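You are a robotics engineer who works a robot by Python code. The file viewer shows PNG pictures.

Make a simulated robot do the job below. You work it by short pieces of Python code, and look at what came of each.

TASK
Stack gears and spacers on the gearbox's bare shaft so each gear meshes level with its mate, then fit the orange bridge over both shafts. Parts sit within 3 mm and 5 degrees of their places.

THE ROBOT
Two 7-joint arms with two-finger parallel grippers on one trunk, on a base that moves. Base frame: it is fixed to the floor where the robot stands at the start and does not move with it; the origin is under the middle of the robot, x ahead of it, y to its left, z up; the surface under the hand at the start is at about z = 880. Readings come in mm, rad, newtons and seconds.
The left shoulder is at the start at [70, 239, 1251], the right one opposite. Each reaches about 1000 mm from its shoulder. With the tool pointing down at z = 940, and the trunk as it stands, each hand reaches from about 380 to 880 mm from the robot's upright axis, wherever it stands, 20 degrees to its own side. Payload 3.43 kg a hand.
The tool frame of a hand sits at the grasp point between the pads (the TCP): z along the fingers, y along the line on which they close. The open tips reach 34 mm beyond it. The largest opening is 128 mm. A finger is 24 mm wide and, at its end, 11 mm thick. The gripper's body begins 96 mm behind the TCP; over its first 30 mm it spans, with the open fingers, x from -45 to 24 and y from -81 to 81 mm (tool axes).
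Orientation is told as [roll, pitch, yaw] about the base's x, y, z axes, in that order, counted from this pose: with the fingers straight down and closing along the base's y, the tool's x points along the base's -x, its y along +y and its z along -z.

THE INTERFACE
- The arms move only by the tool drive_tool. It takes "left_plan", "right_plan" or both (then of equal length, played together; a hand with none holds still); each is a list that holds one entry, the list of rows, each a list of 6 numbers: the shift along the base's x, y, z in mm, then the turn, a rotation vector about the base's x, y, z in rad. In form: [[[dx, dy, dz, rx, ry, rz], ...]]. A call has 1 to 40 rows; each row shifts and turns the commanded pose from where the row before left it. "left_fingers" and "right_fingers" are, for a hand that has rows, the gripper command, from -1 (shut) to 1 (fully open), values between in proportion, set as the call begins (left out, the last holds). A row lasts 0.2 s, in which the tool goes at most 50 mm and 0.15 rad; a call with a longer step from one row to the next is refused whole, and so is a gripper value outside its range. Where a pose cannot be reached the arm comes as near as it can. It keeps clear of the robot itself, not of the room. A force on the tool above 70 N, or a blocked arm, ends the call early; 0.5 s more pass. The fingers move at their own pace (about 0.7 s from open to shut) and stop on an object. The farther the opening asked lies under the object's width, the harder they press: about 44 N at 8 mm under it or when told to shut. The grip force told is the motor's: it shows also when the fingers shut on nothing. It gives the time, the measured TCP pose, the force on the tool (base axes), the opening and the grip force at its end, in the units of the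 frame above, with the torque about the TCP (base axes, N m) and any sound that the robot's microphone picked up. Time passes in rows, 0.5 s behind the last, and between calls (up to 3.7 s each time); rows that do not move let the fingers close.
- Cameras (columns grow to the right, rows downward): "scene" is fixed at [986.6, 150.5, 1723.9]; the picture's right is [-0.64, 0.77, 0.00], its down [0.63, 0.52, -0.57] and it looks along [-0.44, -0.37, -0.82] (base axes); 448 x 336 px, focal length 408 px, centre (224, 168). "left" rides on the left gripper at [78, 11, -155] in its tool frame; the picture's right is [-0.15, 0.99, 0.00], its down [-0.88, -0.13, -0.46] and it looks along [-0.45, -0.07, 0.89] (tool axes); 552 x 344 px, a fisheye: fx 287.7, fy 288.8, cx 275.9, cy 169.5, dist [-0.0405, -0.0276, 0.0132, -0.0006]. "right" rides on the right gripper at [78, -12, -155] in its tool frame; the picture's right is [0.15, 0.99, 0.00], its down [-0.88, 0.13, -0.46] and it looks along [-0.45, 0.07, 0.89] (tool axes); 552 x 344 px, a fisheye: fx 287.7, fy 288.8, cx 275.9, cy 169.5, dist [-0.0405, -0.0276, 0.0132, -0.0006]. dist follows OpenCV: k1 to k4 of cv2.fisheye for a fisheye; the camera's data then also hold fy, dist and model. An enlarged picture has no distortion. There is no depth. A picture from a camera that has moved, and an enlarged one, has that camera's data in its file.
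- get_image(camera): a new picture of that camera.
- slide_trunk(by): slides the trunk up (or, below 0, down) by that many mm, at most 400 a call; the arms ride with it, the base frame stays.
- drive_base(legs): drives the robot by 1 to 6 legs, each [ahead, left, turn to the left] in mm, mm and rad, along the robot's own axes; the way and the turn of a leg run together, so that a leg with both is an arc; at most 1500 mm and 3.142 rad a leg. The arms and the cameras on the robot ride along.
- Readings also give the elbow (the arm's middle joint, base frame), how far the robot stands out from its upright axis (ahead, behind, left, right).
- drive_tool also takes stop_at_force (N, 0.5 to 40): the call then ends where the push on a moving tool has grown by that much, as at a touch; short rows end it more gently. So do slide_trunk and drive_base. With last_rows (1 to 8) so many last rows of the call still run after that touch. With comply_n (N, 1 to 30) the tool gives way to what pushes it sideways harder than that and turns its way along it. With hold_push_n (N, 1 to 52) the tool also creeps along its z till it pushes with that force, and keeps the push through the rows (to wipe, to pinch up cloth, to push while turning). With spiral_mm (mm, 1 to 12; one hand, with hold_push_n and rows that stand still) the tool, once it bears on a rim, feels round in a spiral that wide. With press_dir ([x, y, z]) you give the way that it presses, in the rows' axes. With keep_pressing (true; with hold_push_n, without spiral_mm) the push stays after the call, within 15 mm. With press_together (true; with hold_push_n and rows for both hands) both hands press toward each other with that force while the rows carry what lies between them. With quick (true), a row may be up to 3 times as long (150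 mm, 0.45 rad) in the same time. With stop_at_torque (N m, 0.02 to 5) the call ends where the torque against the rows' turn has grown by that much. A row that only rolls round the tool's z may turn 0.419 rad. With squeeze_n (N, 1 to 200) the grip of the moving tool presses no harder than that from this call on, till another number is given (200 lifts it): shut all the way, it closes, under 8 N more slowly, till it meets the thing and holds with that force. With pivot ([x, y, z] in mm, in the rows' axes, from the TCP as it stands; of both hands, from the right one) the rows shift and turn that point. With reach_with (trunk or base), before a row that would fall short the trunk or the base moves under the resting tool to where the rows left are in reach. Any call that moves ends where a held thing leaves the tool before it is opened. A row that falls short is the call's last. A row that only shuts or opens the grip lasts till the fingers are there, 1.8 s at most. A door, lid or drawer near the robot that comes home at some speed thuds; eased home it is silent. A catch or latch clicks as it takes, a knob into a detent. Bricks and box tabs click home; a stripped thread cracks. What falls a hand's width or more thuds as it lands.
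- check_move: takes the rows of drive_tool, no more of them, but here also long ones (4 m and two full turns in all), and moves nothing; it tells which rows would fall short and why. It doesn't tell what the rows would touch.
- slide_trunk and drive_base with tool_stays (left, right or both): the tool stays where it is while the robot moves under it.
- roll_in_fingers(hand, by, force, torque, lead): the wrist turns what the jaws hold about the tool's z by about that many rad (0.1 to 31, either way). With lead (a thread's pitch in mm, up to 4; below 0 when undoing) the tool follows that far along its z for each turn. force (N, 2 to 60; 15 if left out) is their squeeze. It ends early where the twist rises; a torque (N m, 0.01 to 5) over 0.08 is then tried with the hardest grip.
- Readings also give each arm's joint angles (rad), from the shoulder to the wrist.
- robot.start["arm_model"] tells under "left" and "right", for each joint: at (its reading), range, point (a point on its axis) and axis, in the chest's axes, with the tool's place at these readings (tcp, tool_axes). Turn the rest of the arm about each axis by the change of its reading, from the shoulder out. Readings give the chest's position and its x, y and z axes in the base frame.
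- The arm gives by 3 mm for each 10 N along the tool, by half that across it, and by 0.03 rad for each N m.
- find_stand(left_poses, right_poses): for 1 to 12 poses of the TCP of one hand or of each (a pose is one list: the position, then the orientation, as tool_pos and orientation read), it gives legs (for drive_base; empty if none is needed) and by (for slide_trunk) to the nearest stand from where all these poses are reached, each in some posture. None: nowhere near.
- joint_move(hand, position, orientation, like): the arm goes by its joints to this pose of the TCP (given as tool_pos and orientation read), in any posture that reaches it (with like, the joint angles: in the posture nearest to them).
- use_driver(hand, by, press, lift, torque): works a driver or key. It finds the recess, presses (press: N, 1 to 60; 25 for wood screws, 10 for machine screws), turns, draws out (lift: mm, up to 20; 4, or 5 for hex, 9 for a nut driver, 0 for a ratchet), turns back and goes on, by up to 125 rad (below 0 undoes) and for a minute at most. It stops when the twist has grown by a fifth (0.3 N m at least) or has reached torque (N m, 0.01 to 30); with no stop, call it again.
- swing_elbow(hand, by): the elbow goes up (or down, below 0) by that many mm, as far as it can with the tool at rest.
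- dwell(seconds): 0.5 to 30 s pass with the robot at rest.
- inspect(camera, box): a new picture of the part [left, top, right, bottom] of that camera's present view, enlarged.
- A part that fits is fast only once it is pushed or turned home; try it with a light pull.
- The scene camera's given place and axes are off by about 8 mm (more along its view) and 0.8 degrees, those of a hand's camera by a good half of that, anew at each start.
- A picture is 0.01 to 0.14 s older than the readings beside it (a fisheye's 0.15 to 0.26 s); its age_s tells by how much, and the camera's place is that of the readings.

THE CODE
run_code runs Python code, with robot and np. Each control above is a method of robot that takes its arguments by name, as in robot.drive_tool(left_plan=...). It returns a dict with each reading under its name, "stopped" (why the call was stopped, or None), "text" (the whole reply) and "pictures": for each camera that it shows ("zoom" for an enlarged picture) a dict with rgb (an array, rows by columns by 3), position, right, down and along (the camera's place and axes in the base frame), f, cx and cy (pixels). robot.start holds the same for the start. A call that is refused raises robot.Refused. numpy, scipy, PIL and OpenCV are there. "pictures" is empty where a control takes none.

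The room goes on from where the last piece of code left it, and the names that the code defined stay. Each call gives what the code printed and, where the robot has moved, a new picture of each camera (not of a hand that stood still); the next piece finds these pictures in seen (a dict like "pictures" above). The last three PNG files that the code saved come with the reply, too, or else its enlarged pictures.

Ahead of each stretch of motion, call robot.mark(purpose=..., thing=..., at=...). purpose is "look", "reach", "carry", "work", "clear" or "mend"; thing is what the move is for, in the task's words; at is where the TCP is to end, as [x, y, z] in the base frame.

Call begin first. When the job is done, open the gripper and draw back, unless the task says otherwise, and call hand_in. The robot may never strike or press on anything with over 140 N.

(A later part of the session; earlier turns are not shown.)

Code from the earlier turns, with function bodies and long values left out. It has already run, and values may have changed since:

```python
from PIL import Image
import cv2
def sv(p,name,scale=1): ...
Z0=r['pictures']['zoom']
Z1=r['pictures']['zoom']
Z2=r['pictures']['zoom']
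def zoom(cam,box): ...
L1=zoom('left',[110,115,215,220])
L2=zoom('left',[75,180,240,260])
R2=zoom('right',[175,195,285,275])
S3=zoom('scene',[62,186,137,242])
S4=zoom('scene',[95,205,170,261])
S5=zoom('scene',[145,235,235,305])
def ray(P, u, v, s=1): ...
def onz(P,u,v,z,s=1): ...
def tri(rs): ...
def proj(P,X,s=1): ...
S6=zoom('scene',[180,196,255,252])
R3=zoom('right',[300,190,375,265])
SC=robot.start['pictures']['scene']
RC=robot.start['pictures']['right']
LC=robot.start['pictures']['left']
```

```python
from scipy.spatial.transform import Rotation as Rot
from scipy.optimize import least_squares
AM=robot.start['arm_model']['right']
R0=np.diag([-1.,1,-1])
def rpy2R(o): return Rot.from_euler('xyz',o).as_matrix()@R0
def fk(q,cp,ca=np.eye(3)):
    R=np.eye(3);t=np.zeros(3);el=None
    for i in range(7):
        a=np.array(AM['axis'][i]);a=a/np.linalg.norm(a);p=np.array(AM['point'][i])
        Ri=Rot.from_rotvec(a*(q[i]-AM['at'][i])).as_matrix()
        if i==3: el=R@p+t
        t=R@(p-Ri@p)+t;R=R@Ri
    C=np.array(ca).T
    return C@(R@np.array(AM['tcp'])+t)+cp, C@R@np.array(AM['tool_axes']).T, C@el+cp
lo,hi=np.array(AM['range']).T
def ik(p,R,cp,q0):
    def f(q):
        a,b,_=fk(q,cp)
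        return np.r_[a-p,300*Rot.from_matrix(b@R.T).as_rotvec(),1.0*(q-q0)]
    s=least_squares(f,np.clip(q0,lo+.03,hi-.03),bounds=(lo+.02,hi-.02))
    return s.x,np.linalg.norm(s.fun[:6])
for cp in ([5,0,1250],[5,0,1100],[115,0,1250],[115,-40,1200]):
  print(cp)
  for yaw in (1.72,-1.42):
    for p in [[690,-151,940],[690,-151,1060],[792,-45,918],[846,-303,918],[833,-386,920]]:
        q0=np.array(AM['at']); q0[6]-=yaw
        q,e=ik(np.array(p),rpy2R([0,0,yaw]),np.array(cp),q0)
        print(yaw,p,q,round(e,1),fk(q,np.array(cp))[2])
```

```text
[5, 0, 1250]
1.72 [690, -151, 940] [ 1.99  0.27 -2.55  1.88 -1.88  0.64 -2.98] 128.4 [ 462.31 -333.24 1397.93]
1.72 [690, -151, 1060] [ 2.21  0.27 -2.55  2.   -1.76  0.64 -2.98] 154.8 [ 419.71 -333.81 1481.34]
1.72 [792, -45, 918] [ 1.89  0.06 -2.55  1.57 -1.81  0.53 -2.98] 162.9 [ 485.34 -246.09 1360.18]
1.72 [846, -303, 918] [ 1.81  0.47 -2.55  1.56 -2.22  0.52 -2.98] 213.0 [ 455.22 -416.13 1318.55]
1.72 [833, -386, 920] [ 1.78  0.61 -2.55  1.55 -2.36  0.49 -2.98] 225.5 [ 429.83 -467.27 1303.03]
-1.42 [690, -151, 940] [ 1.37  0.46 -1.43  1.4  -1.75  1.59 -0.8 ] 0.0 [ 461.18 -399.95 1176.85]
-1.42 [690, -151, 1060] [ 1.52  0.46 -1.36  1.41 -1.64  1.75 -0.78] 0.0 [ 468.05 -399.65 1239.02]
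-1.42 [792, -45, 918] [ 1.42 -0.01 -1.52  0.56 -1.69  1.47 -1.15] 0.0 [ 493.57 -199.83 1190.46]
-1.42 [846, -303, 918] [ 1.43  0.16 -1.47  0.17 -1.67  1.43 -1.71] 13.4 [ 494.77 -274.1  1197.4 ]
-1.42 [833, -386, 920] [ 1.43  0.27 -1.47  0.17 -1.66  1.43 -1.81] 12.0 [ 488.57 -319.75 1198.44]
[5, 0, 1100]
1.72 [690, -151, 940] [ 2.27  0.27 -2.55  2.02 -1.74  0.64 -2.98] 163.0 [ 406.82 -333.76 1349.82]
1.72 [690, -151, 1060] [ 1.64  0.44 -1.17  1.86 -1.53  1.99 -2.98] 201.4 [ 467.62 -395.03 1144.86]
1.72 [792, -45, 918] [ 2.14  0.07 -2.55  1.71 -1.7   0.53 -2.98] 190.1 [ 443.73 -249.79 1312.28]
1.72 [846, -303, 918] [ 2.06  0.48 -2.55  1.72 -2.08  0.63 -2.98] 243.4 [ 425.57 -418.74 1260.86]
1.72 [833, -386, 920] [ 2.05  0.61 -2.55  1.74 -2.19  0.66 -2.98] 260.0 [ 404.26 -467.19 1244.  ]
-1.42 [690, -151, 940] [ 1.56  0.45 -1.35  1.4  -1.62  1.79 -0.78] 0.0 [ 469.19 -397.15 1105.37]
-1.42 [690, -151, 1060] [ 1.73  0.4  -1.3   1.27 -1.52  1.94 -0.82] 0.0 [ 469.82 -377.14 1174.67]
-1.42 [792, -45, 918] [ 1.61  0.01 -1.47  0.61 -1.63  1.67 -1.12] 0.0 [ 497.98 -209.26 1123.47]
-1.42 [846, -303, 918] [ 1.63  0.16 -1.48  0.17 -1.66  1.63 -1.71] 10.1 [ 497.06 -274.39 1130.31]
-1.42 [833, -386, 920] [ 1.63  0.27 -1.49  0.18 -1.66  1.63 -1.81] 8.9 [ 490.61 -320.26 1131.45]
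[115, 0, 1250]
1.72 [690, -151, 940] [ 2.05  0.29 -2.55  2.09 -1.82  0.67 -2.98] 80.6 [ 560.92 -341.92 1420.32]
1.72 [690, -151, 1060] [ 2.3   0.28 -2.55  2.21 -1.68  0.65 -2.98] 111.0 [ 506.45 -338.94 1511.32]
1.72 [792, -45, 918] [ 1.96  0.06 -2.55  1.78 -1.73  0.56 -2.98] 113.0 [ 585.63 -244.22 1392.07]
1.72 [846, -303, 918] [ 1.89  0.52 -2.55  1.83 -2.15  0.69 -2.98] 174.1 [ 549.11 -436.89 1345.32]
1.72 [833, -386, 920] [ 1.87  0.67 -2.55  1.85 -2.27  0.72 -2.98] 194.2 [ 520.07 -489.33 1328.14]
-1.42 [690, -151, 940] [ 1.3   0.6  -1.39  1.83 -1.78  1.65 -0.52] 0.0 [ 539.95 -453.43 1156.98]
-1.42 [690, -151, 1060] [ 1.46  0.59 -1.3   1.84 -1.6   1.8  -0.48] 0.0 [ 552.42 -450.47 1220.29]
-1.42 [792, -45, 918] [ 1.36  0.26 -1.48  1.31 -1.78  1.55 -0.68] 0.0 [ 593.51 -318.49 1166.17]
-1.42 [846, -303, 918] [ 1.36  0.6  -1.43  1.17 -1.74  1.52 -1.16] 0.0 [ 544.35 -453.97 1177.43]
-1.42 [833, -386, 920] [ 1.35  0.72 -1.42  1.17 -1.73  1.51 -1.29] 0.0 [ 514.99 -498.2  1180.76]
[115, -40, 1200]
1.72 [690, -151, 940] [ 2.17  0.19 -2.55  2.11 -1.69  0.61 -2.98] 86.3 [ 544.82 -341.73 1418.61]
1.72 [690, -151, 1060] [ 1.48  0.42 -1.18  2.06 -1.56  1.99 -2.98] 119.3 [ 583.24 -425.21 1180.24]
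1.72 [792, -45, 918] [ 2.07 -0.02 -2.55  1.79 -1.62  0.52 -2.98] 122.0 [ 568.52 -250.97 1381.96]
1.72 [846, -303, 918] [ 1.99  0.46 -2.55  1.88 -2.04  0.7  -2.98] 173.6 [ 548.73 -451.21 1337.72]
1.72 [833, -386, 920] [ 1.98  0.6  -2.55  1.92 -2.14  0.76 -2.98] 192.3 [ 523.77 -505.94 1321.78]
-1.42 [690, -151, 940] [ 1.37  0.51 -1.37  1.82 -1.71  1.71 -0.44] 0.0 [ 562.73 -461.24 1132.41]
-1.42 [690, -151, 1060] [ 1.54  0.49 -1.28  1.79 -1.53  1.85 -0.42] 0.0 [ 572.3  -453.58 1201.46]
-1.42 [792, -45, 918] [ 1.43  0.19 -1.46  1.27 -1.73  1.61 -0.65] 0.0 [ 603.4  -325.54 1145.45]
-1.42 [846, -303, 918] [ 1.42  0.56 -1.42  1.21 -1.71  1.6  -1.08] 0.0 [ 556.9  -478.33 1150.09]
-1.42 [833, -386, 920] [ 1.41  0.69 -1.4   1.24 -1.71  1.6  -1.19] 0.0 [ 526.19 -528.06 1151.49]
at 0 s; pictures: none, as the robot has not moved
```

```python
from scipy import ndimage as ndi
from scipy.optimize import minimize
from PIL import ImageDraw
DEL={'scene':np.zeros(6),'left':np.zeros(6),'right':np.zeros(6)}
def campose(P,d=None):
    if d is None: d=DEL[P['cam']]
    M=np.stack([P['right'],P['down'],P['along']],1).astype(float)
    u,_,vt=np.linalg.svd(M);M=u@vt
    return np.array(P['position'])+M@d[:3], M@Rot.from_rotvec(d[3:]).as_matrix()
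def proj(P,X,s=1,d=None):
    o,M=campose(P,d); c=(np.atleast_2d(X)-o)@M
    if P.get('model')=='fisheye':
        K=np.array([[P['f'],0,P['cx']],[0,P['fy'],P['cy']],[0,0,1]])
        uv=cv2.fisheye.distortPoints((c[:,:2]/c[:,2:])[None],K,np.array(P['dist']))[0]
    else:
        uv=np.stack([P['cx']+P['f']*c[:,0]/c[:,2],P['cy']+P.get('fy',P['f'])*c[:,1]/c[:,2]],1)
    return uv*s-0.5
def ray(P,u,v,s=1,d=None):
    u=(u+0.5)/s; v=(v+0.5)/s
    if P.get('model')=='fisheye':
        K=np.array([[P['f'],0,P['cx']],[0,P['fy'],P['cy']],[0,0,1]])
        x,y=cv2.fisheye.undistortPoints(np.array([[[u,v]]],float),K,np.array(P['dist']))[0,0]
    else:
        x=(u-P['cx'])/P['f']; y=(v-P['cy'])/P.get('fy',P['f'])
    o,M=campose(P,d); w=M@np.array([x,y,1]); return o,w/np.linalg.norm(w)
for P in (Z0,Z1,S3,S4,S5,S6,SC): P['cam']='scene'
for P in (Z2,R2,R3,RC): P['cam']='right'
for P in (L1,L2,LC): P['cam']='left'
def zoom(cam,box):
    r=robot.inspect(camera=cam,box=[int(round(b)) for b in box]); Z=r['pictures']['zoom']; Z['cam']=cam; return Z
def full(cam):
    P=robot.get_image(camera=cam)['pictures'][cam]; P['cam']=cam; return P
def zoomat(cam,X,w=None,F=None):
    F=F or full(cam); u,v=proj(F,X)[0]; H,W=F['rgb'].shape[:2]
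    w=w or (75 if cam=='scene' else 88); h=w*0.75 if cam=='scene' else w
    u=np.clip(u,w/2,W-w/2); v=np.clip(v,h/2,H-h/2)
    return zoom(cam,[u-w/2,v-h/2,u+w/2,v+h/2])
def circ(X,r,n=(0,0,1),N=72,a=None):
    n=np.array(n,float);n/=np.linalg.norm(n);e1=np.array([1.,0,0]);e1-=n*(e1@n);e1/=np.linalg.norm(e1);e2=np.cross(n,e1)
    if a is None: a=np.arange(N)*2*np.pi/N
    return np.array(X)+np.outer(r*np.cos(a),e1)+np.outer(r*np.sin(a),e2)
def smp(P,uv):
    if 'sm' not in P: P['sm']=ndi.gaussian_filter(P['rgb'].astype(float),(0.8,0.8,0))
    return np.stack([ndi.map_coordinates(P['sm'][...,c],[uv[...,1],uv[...,0]],order=1,mode='nearest') for c in range(3)],-1)
def fitcirc(P,X,r,n=(0,0,1),rng=5,a=None,rs=(0.94,0.97,1,1.03,1.06)):
    c=proj(P,X)[0]; e=proj(P,circ(X,r,n,a=a))-c
    aa=np.arange(72)*2*np.pi/72 if a is None else a
    t=proj(P,circ(X,r,n,a=aa+0.01))-c-e; nn=np.stack([t[:,1],-t[:,0]],1);nn/=np.linalg.norm(nn,axis=1)[:,None]
    def sc(cs,s):
        p=cs[:,None,:]+e[None]*s
        g=np.linalg.norm(smp(P,p+nn)-smp(P,p-nn),axis=-1); return np.sqrt(g).mean(1)
    g=np.arange(-rng,rng+.1,1.0); cs=c+np.stack(np.meshgrid(g,g),-1).reshape(-1,2)
    best=max(((v.max(),s,v.argmax()) for s in rs for v in [sc(cs,s)]))
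    R=np.linalg.norm(e,axis=1).mean()
    x0=np.r_[cs[best[2]],best[1]*R]
    fix=len(rs)==1
    o=minimize(lambda x:-sc(x[None,:2],rs[0] if fix else x[2]/R)[0],x0,method='Nelder-Mead',options={'initial_simplex':np.vstack([x0,x0+0.6*np.eye(3)]),'xatol':0.02,'fatol':1e-4})
    s=rs[0] if fix else o.x[2]/R
    return dict(P=P,uv=o.x[:2],s=s,r=r*s,score=-o.fun,pts=o.x[:2]+e*s)
def sheet(fs,name,cell=260,cols=5):
    rows=(len(fs)+cols-1)//cols; out=Image.new('RGB',(cell*min(cols,len(fs)),cell*rows))
    for i,(nm,f) in enumerate(fs):
        R=np.abs(f['pts']-f['uv']).max()*1.5; u,v=f['uv']+0.5
        im=Image.fromarray(f['P']['rgb']).transform((cell,cell),Image.EXTENT,(u-R,v-R,u+R,v+R),Image.BICUBIC); d=ImageDraw.Draw(im)
        for p in (f['pts'][::2]-f['uv']+R)*cell/(2*R): d.ellipse([p[0]-1,p[1]-1,p[0]+1,p[1]+1],fill=(255,0,0))
        d.text((3,3),'%s r=%.2f s=%.1f'%(nm,f['r'],f['score']),fill=(0,255,0))
        out.paste(im,((i%cols)*cell,(i//cols)*cell))
    out.save(name)
RAD=dict(bare=6.9,mate=6.9,b1=3.6,b2=3.6,b3=3.6,b4=3.6,g16=8.5,g20=8.5,g24=8.5,g28=8.5,ss=8.5,sl=8.5,p1=7,p2=7,p3=7,p5=7,p6=7)
ZZ=dict(bare=994,mate=994,b1=904,b2=904,b3=904,b4=904,g16=892,g20=892,g24=892,g28=892,ss=890,sl=900,p1=888,p2=888,p3=888,p5=888,p6=888)
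S7=zoom('scene',[113,158,188,214])
def viaZ0(u,v): return tuple(proj(S7,onz(Z0,u,v,888,2))[0])
init=[('bare',S6,424,154,3),('mate',S6,737,316,3),('b2',S6,1034,606,3),('b3',S6,165,568,3),('b4',S6,831,930,3),
('g24',S5,225,157,2.5),('g28',S5,503,415,2.5),('g20',S5,826,667,2.5),('g16',S4,499,234,2.5),('ss',S4,206,483,2.5),('sl',S4,455,576,2.5),('p6',S4,733,483,2.5),('p5',S4,339,257,2.5),
('p1',S7,*viaZ0(305,122),1),('p2',S7,*viaZ0(388,166),1),('p3',S7,*viaZ0(484,215),1),
('bare',R3,335,762,2),('mate',R3,667,761,2),('b1',R3,67,196,2),('b2',R3,740,193,2),('b3',R3,56,474,2),('g24',Z2,181,763,2),('g28',R3,303,841,2),('g20',R3,746,882,2),('g16',R2,680,570,2),('p6',R2,918,602,2),('p5',R2,597,603,2),('p1',R2,219,173,2),('p2',R2,549,171,2),('p3',R2,902,170,2),
('b1',L1,351,592,2),('g28',L1,831,996,2),('p3',L1,57,639,2),('g20',L2,994,459,2),('p2',L2,210,329,2),('p1',L2,62,374,2)]
OBS=[]
for nm,P,u,v,s in init:
    f=fitcirc(P,onz(P,u,v,ZZ[nm],s),RAD[nm],rng=2); f['view']=P['cam']+'0'; OBS.append((nm,f))
sheet(OBS[:16],'a.png',cols=4);sheet(OBS[16:],'b.png')
```

```text
at 0 s; pictures: a.png, b.png
```

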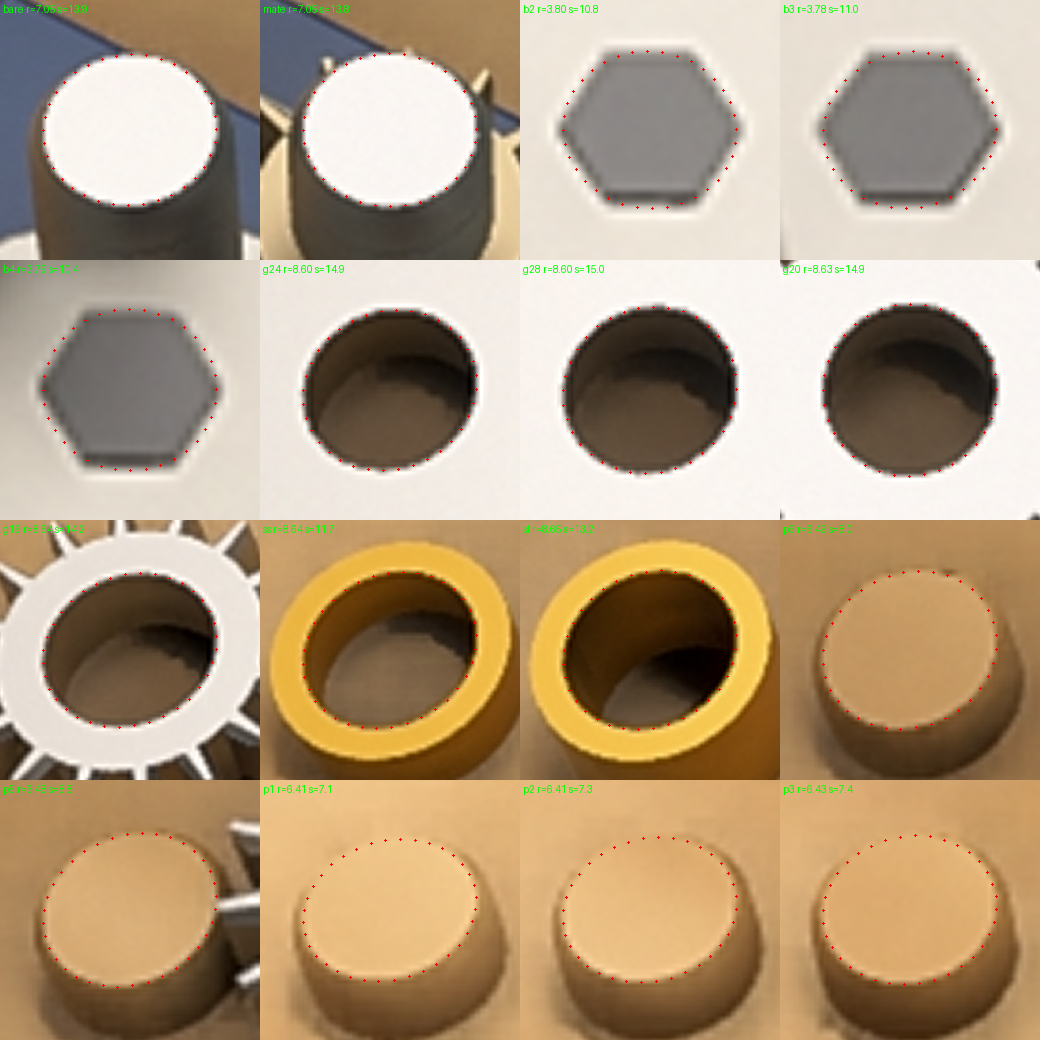

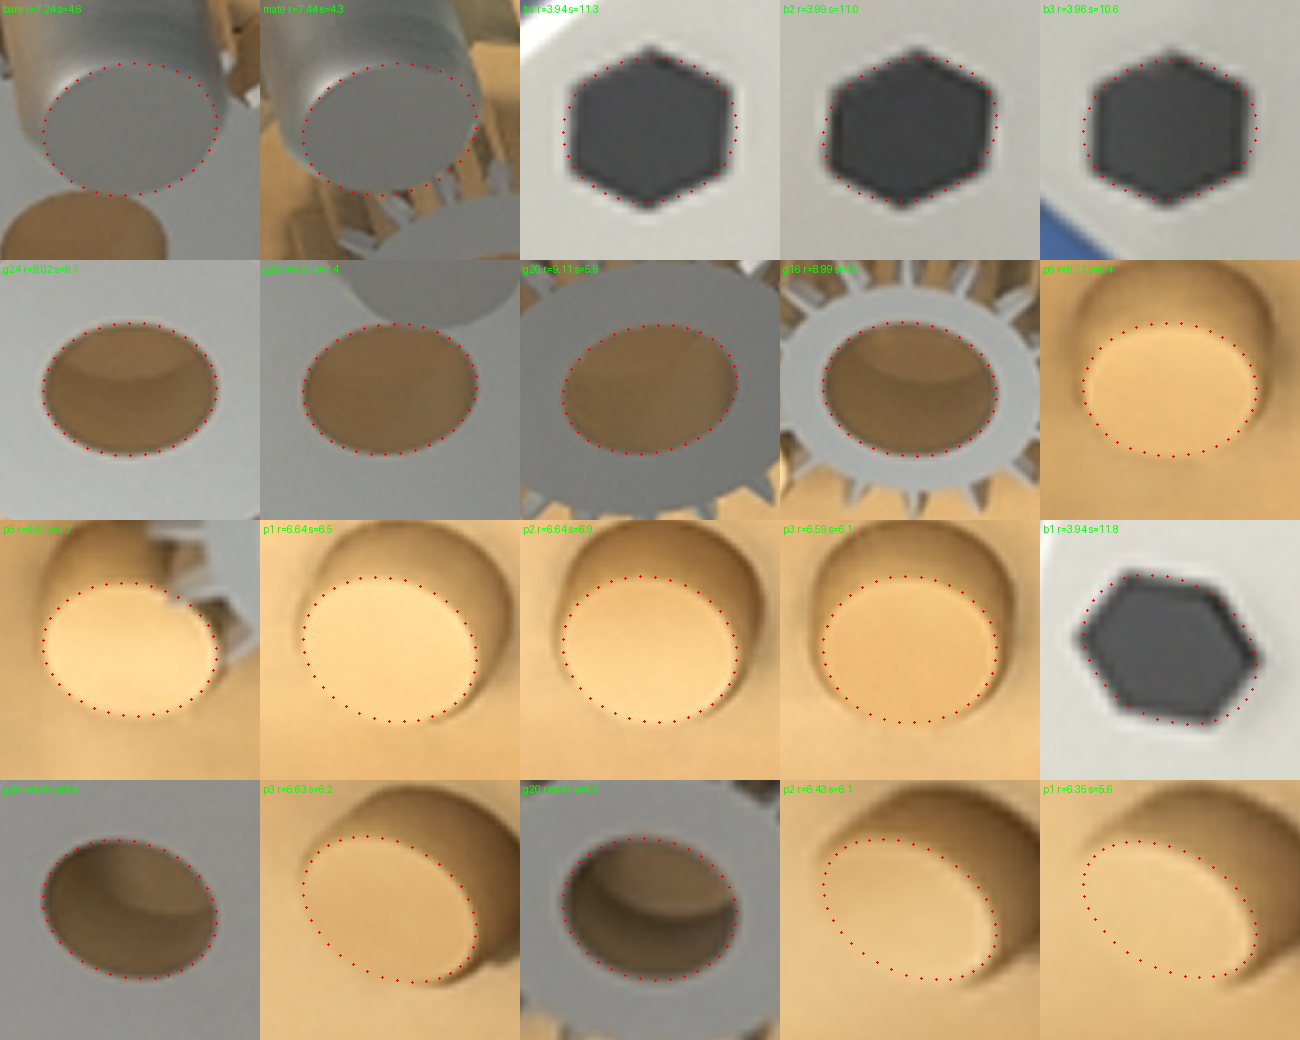

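```python
PT={}
for nm,f in OBS:
    if nm not in PT: PT[nm]=onz(f['P'],*f['uv'],ZZ[nm])
GROUPS=[['bare','mate'],['b1','b2','b3','b4'],['g16','g20','g24','g28'],['p1','p2','p3','p5','p6']]
def BA(obs,verbose=True,sv_t=0.4,sv_r=0.001,extra=None):
    names=sorted({n for n,_ in obs}); views=sorted({f['view'] for _,f in obs if f['P']['cam']!='scene'}); cams=['scene','left','right']
    def un(x):
        D={c:x[6*i:6*i+6] for i,c in enumerate(cams)}; k=18
        V={v:x[k+6*i:k+6*i+6] for i,v in enumerate(views)}; k+=6*len(views)
        X={n:x[k+3*i:k+3*i+3] for i,n in enumerate(names)}
        return D,V,X
    def res(x):
        D,V,X=un(x); r=[]
        for n,f in obs:
            P=f['P']; d=D[P['cam']]+V.get(f['view'],0)
            dist=np.linalg.norm(X[n]-P['position'])
            r+=list((proj(P,X[n],d=d)[0]-f['uv'])/P['f']*dist/f.get('sig',0.12))
        for c in cams:
            k=1 if c=='scene' else 0.55
            r+=list(D[c][:3]/(k*np.array([6,6,10])))+list(D[c][3:]/(k*0.010))
        for v in views: r+=list(V[v][:3]/sv_t)+list(V[v][3:]/sv_r)
        for g in GROUPS:
            z=np.array([X[n][2] for n in g if n in X]); r+=list((z-z.mean())/0.05)
        for n in names: r.append((X[n][2]-PT[n][2])/100)
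        if extra: r+=list(extra(D,V,X))
        return np.array(r)
    x0=np.r_[np.concatenate([DEL[c] for c in cams]),np.zeros(6*len(views)),np.concatenate([PT[n] for n in names])]
    xs=np.r_[np.tile([1,1,1,.002,.002,.002],3+len(views)),np.ones(3*len(names))]
    s=least_squares(res,x0,x_scale=xs,loss='soft_l1',f_scale=2.0,max_nfev=40)
    D,V,X=un(s.x); sd=np.sqrt(np.diag(np.linalg.inv(s.jac.T@s.jac))); Ds,Vs,Xs=un(sd)
    if verbose:
        for c in cams: print(c,D[c][:3],np.degrees(D[c][3:]),'+-',Ds[c][:3],np.degrees(Ds[c][3:]))
        for v in views: print(v,V[v][:3],np.degrees(V[v][3:]))
        for n in names: print(n,X[n],'+-',Xs[n])
        rr=s.fun[:2*len(obs)].reshape(-1,2)*0.12
        print('rms',np.sqrt((rr**2).mean()),[(n,f['view'],e.round(2)) for (n,f),e in zip(obs,rr) if np.linalg.norm(e)>0.3])
    return D,V,X
D,V,X=BA(OBS); DEL.update(D); PT.update(X)
```

```text
scene [ -1.12  -1.73 -12.51] [ 0.57 -0.27  0.11] +- [3.36 3.81 6.82] [0.12 0.15 0.17]
left [-1.52 -1.   -1.59] [ 0.14 -0.11  0.04] +- [2.87 2.44 3.79] [0.14 0.14 0.19]
right [1.3  0.38 5.2 ] [-0.29 -0.5  -0.27] +- [2.91 2.64 3.82] [0.12 0.14 0.19]
left0 [-0.02 -0.01 -0.01] [ 0. -0.  0.]
right0 [0.02 0.01 0.02] [-0.01 -0.01 -0.01]
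b1 [ 667.67 -188.46  911.64] +- [3.18 2.68 5.13]
b2 [652.34 -92.98 911.66] +- [3.08 2.44 5.13]
b3 [ 717.34 -180.54  911.66] +- [3.46 2.71 5.13]
b4 [702.06 -85.05 911.65] +- [3.33 2.5  5.13]
bare [ 688.28 -157.63 1000.63] +- [3.25 2.57 4.5 ]
g16 [ 789.61 -305.2   901.13] +- [4.02 3.44 5.23]
g20 [790.83 -50.14 901.13] +- [3.89 2.62 5.23]
g24 [ 789.03 -197.25  901.13] +- [3.93 2.87 5.23]
g28 [ 793.   -123.85  901.13] +- [3.92 2.66 5.23]
mate [ 681.59 -115.69 1000.64] +- [3.2  2.48 4.5 ]
p1 [ 698.7  -412.37  896.94] +- [3.59 4.12 5.26]
p2 [ 687.61 -342.72  896.95] +- [3.44 3.6  5.26]
p3 [ 675.57 -268.14  896.95] +- [3.29 3.1  5.26]
p5 [ 806.99 -323.63  896.95] +- [4.16 3.59 5.26]
p6 [ 794.98 -249.01  896.94] +- [4.01 3.12 5.26]
sl [ 832.74 -268.51  900.  ] +- [ 19.69  50.61 100.  ]
ss [ 844.42 -314.2   890.  ] +- [ 18.16  55.41 100.  ]
rms 0.03904441416800546 []
at 0 s; pictures: none, as the robot has not moved
```

```python
def edge(P,X,r,n=(0,0,1),a=None):
    aa=np.arange(72)*2*np.pi/72 if a is None else a
    e=proj(P,circ(X,r,n,a=aa)); t=proj(P,circ(X,r,n,a=aa+0.01))-e; nn=np.stack([t[:,1],-t[:,0]],1);nn/=np.linalg.norm(nn,axis=1)[:,None]
    return np.sqrt(np.linalg.norm(smp(P,e+nn)-smp(P,e-nn),axis=-1)).mean()
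def zon(P,u,v,s,xy,r,far=False):
    o,d=ray(P,u,v,s); a=d[:2]@d[:2]; w=o[:2]-xy[:2]; b=w@d[:2]; c=w@w-r*r
    t=(-b+(1 if far else -1)*np.sqrt(max(b*b-a*c,0)))/a; return o+t*d
m=PT['mate'];b=PT['bare']
print('C',np.linalg.norm(m-b),np.degrees(np.arctan2(*(m-b)[1::-1])), np.degrees(np.arctan2(*(PT['b2']-PT['b1'])[1::-1])))
print('collar top',zon(R3,248,305,2,b,8),zon(S6,456,565,3,b,8))
print('m14 top',zon(R3,648,633,2,m,8),zon(S6,738,441,3,m,8))
print('m14 top/bot root',zon(R3,645,614,2,m,11.5),zon(R3,620,557,2,m,11.5))
print('m18 top root',zon(R3,603,446,2,m,15.5),'bot',zon(R3,570,393,2,m,15.5))
print('m22 top root',zon(R3,572,372,2,m,19.5),'bot',zon(R3,562,321,2,m,19.5))
print('m26 top root',zon(R3,548,258,2,m,23.5),'bot',zon(R3,537,211,2,m,23.5))
print('g24 bottom (far wall)',zon(S5,222,141,2.5,PT['g24'],8.6,True))
print('g16 bottom',zon(R2,680,566,2,PT['g16'],8.6,True))
ss=tri([ray(S4,*[f for n,f in OBS if n=='ss'][0]['uv']),ray(R2,645,741,2)]);sl=tri([ray(S4,*[f for n,f in OBS if n=='sl'][0]['uv']),ray(R2,831,754,2)])
print(ss,sl); PT['ss']=ss[0];PT['sl']=sl[0]
print('ss bottom',zon(S4,225,578,2.5,ss[0],12.2),zon(R2,648,677,2,ss[0],12.2),'top',zon(R2,646,704,2,ss[0],12.2))
print('sl bottom',zon(S4,485,700,2.5,sl[0],12.2),zon(R2,836,663,2,sl[0],12.2),'top',zon(R2,832,717,2,sl[0],12.2))
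b1=tri([ray(S3,306,320,2.5),ray(R2,205,676,2),ray(L2,212,647,2)]); b2=tri([ray(S3,505,449,2.5),ray(R2,387,681,2)])
print(b1,b2,np.linalg.norm(b1[0]-b2[0]))
def rect(P,C,half,ppm=8):
    # top view: up=+x, left=+y
    g=(np.arange(int(2*half*ppm))+0.5)/ppm-half
    yy,xx=np.meshgrid(-g,-g); X=np.stack([C[0]+xx,C[1]+yy,C[2]+0*xx],-1)
    uv=proj(P,X.reshape(-1,3)).reshape(len(g),len(g),2).astype(np.float32)
    return cv2.remap(P['rgb'],uv[...,0],uv[...,1],cv2.INTER_CUBIC)
sv(rect(Z0,[750,-230,897],240,2.2),'a.png')
```

```text
C 42.46794979337373 99.06200410262332 99.12225457624167
collar top [ 680.46 -159.29  914.4 ] [ 694.19 -152.24  912.8 ]
m14 top [ 673.75 -117.25  985.87] [ 687.77 -110.6   985.41]
m14 top/bot root [ 670.47 -118.61  986.24] [ 670.7  -119.37  974.91]
m18 top root [ 666.44 -118.95  957.  ] bot [ 667.   -120.9   945.05]
m22 top root [ 663.07 -121.77  945.64] bot [ 662.8  -120.89  934.13]
m26 top root [ 658.95 -121.98  924.63] bot [ 658.78 -121.34  913.1 ]
g24 bottom (far wall) [ 784.33 -204.45  889.78]
g16 bottom [ 798.21 -305.52  889.78]
(array([ 845.91, -308.91,  899.  ]), [0.3, 0.3]) (array([ 834.16, -264.42,  907.76]), [0.2, 0.2])
ss bottom [ 853.26 -299.18  891.32] [ 833.77 -310.11  890.16] top [ 833.72 -309.4   899.02]
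sl bottom [ 841.62 -254.76  890.33] [ 822.03 -265.69  890.42] top [ 822.   -265.4   908.07]
(array([ 835.13, -412.15,  905.48]), [0.2, 0.4, 0.5]) (array([ 830.17, -370.01,  904.95]), [0.2, 0.2]) 42.43391126429454
at 0 s; pictures: a.png
```

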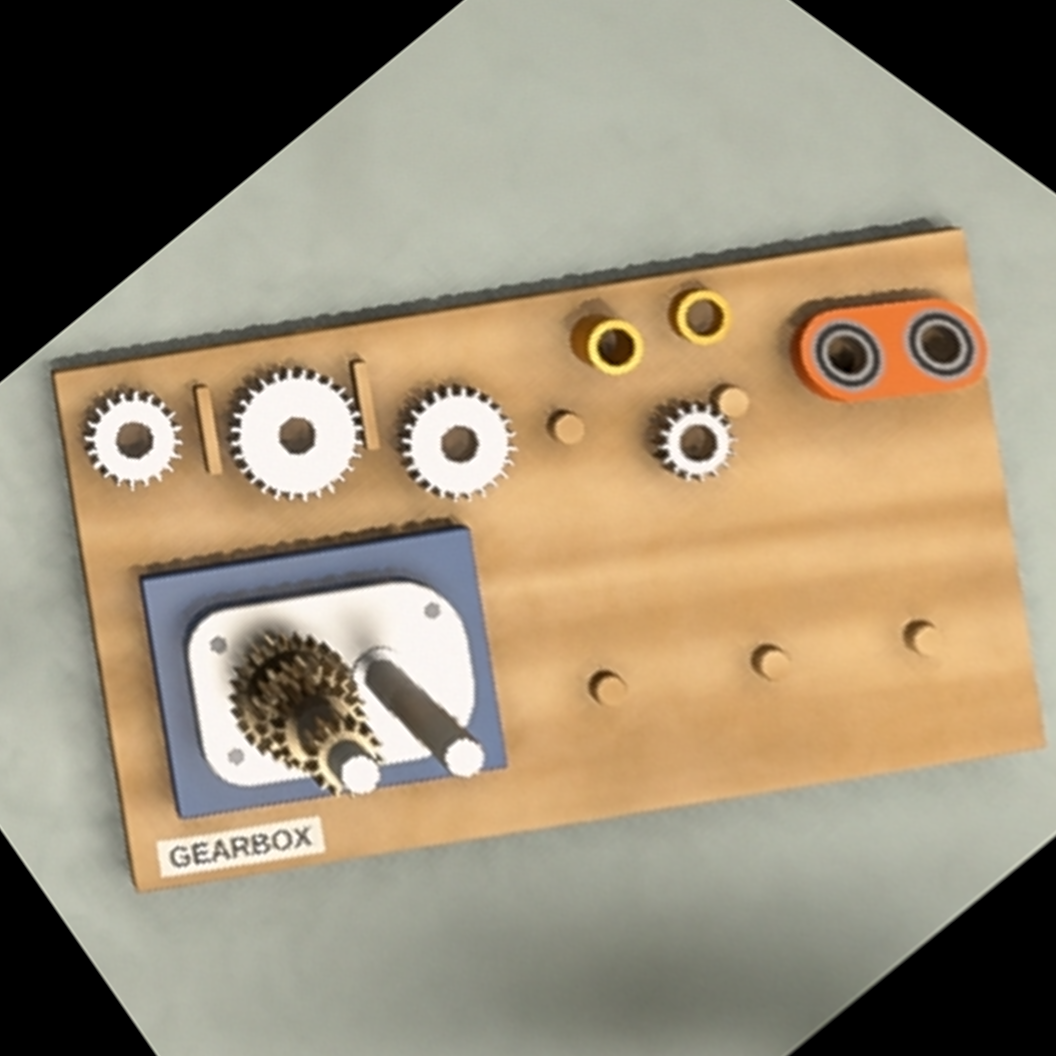

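```python
def phase(P,C,N,rr=None,a0=0,a1=360,dz=0):
    a=np.radians(np.arange(a0,a1,0.5)); rr=rr or (N-1.5,N-0.8,N)
    g=np.mean([smp(P,proj(P,circ(np.array(C)+[0,0,dz],r,a=a)))[:,2] for r in rr],0)
    g=g-ndi.uniform_filter1d(g,int(720/N),mode='nearest'); z=(g*np.exp(1j*N*a)).mean()
    return round(np.degrees(np.angle(z))/N%(360/N),2),round(abs(z),1)
def overlay(P,C,N,ph,half=None,size=400):
    half=half or N+6; ppm=size/2/half
    im=Image.fromarray(rect(P,C,half,ppm)).resize((size,size)); d=ImageDraw.Draw(im)
    for k in range(N):
        a=np.radians(ph+360*k/N)
        for r in (N+1.6,):
            u=size/2-r*np.sin(a)*ppm; v=size/2-r*np.cos(a)*ppm; d.ellipse([u-1.5,v-1.5,u+1.5,v+1.5],fill=(255,0,0))
    d.ellipse([size/2-8.5*ppm]*2+[size/2+8.5*ppm]*2,outline=(0,255,0))
    return np.array(im)
PH={};ims=[]
for n,P,P2 in [('g16',S4,R2),('g20',S5,R3),('g24',S5,Z2),('g28',S5,R3)]:
    N=int(n[1:]); p=phase(P,PT[n],N); print(n,p,phase(P2,PT[n],N)); PH[n]=p[0]; ims.append(overlay(P,PT[n],N,p[0]))
sv(np.vstack([np.hstack(ims[:2]),np.hstack(ims[2:])]),'a.png')
ims=[];ims2=[]
for N,z in [(26,924.6),(22,945.2),(18,956.5),(14,985.7)]:
    C=np.r_[m[:2],z]; p=phase(S6,C,N); print(N,p,phase(R3,C,N)); PH['m%d'%N]=p[0]; ims.append(overlay(S6,C,N,p[0],size=500)); ims2.append(overlay(R3,C,N,p[0],size=500))
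sv(np.vstack([np.hstack(ims[:2]),np.hstack(ims[2:])]),'b.png');sv(np.vstack([np.hstack(ims2[:2]),np.hstack(ims2[2:])]),'c.png')
```

```text
g16 (np.float64(6.33), np.float64(27.4)) (np.float64(5.7), np.float64(10.4))
g20 (np.float64(15.62), np.float64(33.1)) (np.float64(15.02), np.float64(4.5))
g24 (np.float64(10.93), np.float64(30.9)) (np.float64(10.77), np.float64(9.9))
g28 (np.float64(7.15), np.float64(32.5)) (np.float64(6.36), np.float64(6.0))
26 (np.float64(11.71), np.float64(1.8)) (np.float64(11.15), np.float64(1.4))
22 (np.float64(9.24), np.float64(5.7)) (np.float64(10.86), np.float64(2.5))
18 (np.float64(9.22), np.float64(5.1)) (np.float64(9.58), np.float64(1.7))
14 (np.float64(9.21), np.float64(12.3)) (np.float64(9.24), np.float64(4.4))
at 0 s; pictures: a.png, b.png, c.png
```

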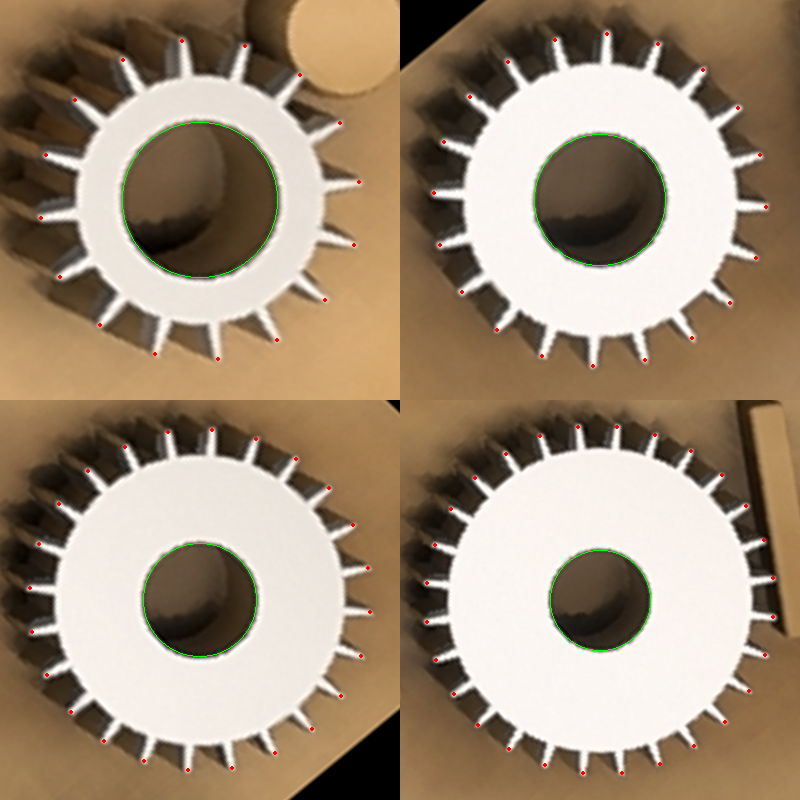

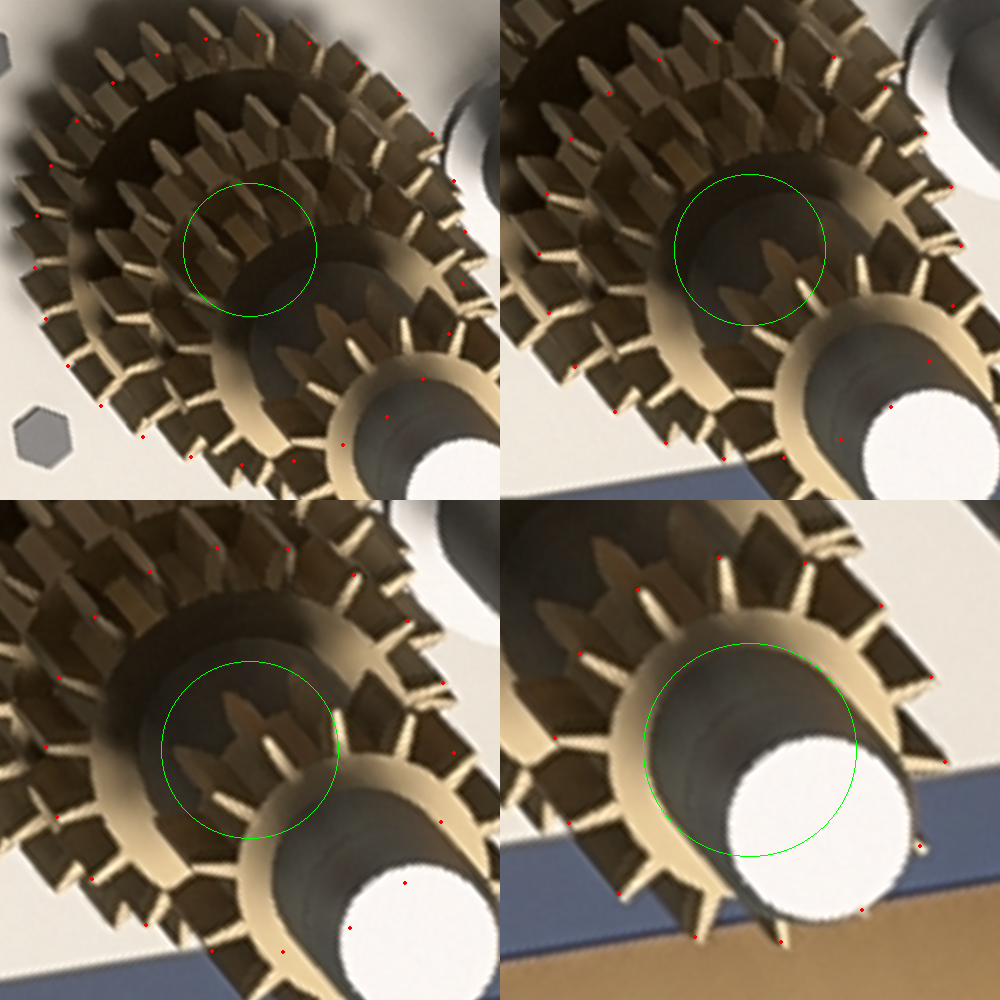

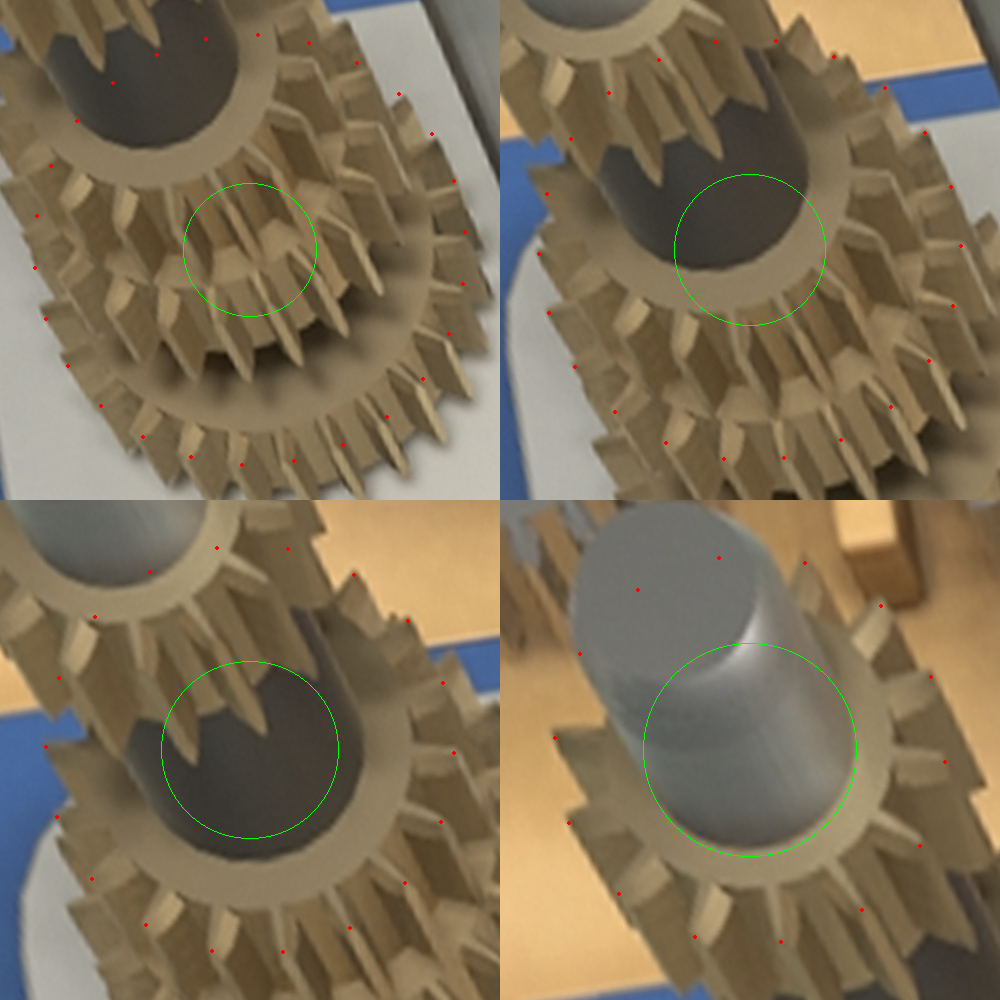

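```python
robot.mark(purpose='reach',thing='smallest gear',at=[544,-274,1212])
ST=robot.drive_base(legs=[[100,0,0]]); print(ST['text'])
```

```text
time: 1.7
left_tool_pos: [653.9, 103.5, 1209.5]
left_orientation: [0.003, 0.005, -0.002]
left_force: [0.1, -0.7, -0.4]
left_wrist_torque: [-0.01, 0.03, 0.03]
left_width: 128.1
left_grip_force: 0.2
left_joint angles: [1.761, 0.482, -1.286, 1.789, -1.314, 1.892, -1.766]
left_elbow: [554.2, 409.7, 1335.3]
right_tool_pos: [545.8, -274.3, 1211.7]
right_orientation: [0.003, 0.005, 0.0]
right_force: [0.5, -0.2, 0.1]
right_wrist_torque: [0.01, 0.01, -0.02]
right_width: 128.0
right_grip_force: 0.1
right_joint angles: [1.674, 0.913, -1.058, 2.173, -1.152, 2.009, -1.772]
right_elbow: [449.9, -559.5, 1296.0]
trunk travel left (down, up): [-731.0, 209.0]
robot x, y, heading: [98.4, 2.1, 0.002]
stands out: [602.0, 299.0, 484.0, 643.0]
chest position: [106.5, -1.1, 1251.0]
chest axes: [[1.0, 0.0001, -0.0054], [-0.0001, 1.0, 0.0007], [0.0054, -0.0007, 1.0]]
at 2 s; pictures: scene, right, left
```

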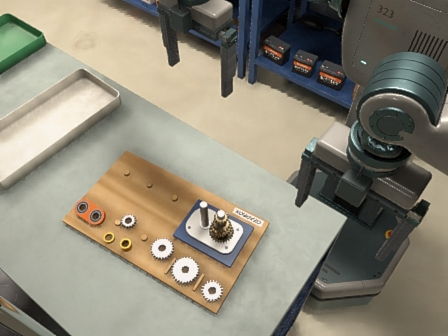

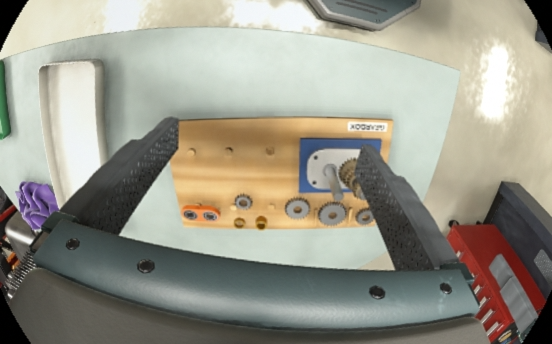

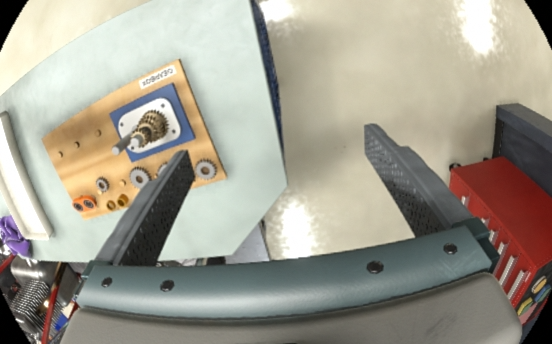

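```python
RAD.update(bare=7.05,mate=7.05,b1=3.8,b2=3.8,b3=3.8,b4=3.8,g16=8.65,g20=8.65,g24=8.65,g28=8.65,ss=8.65,sl=8.65,p1=6.4,p2=6.4,p3=6.4,p5=6.4,p6=6.4)
def observe(cam,names,view,rng=8,w=None):
    F=full(cam); out=[]
    for n in names:
        Z=zoomat(cam,PT[n],F=F,w=w); f=fitcirc(Z,PT[n],RAD[n],rng=rng,rs=(0.97,1,1.03)); f['view']=view; out.append((n,f))
    return out
o1=observe('right',['bare','b1','b3','g16','g24','g28','ss','sl','p1','p2','p3','p5','p6'],'right1')
o2=observe('left',['bare','mate','b1','b2','b4','g16','g20','g24','ss','sl','p1','p2','p3','p6'],'left1')
sheet(o1,'a.png');sheet(o2,'b.png')
D,V,X=BA(OBS+o1+o2)
```

```text
scene [ -1.75   1.92 -22.07] [ 0.61 -0.33  0.05] +- [2.95 3.27 4.46] [0.08 0.12 0.14]
left [ 0.81 -0.86 -3.78] [0.19 0.02 0.02] +- [2.47 2.35 3.63] [0.08 0.1  0.15]
right [-1.41 -1.23  2.69] [-0.38 -0.43 -0.38] +- [2.51 2.47 3.64] [0.09 0.11 0.15]
left0 [ 0.1  -0.14  0.05] [ 0.02 -0.02 -0.04]
left1 [-0.09  0.13 -0.07] [-0.02  0.02  0.04]
right0 [0.   0.16 0.64] [ 0.08 -0.02  0.03]
right1 [-0.02 -0.18 -0.62] [-0.1   0.01 -0.04]
b1 [ 670.14 -189.46  906.05] +- [2.71 2.4  3.94]
b2 [654.55 -92.54 906.04] +- [2.66 2.33 3.94]
b3 [ 720.59 -181.31  906.04] +- [2.79 2.42 3.94]
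b4 [704.92 -84.47 906.04] +- [2.73 2.36 3.94]
bare [ 691.14 -158.03  996.23] +- [2.7  2.36 3.73]
g16 [ 794.1  -307.67  895.33] +- [3.02 2.68 3.98]
g20 [794.94 -48.88 895.34] +- [2.91 2.44 3.98]
g24 [ 793.31 -198.13  895.32] +- [2.95 2.49 3.98]
g28 [ 797.24 -123.69  895.32] +- [2.92 2.44 3.98]
mate [ 684.35 -115.54  996.24] +- [2.68 2.33 3.73]
p1 [ 702.   -416.56  891.02] +- [2.95 2.91 3.99]
p2 [ 690.67 -345.92  891.04] +- [2.86 2.71 3.99]
p3 [ 678.31 -270.35  891.03] +- [2.77 2.53 3.99]
p5 [ 811.74 -326.34  891.04] +- [3.08 2.74 3.99]
p6 [ 799.4  -250.71  891.02] +- [3.   2.57 3.99]
sl [ 839.35 -266.21  902.35] +- [3.1  2.64 3.96]
ss [ 851.23 -311.77  893.04] +- [3.17 2.74 3.99]
rms 0.05198616783687711 []
at 2 s; pictures: a.png, b.png
```

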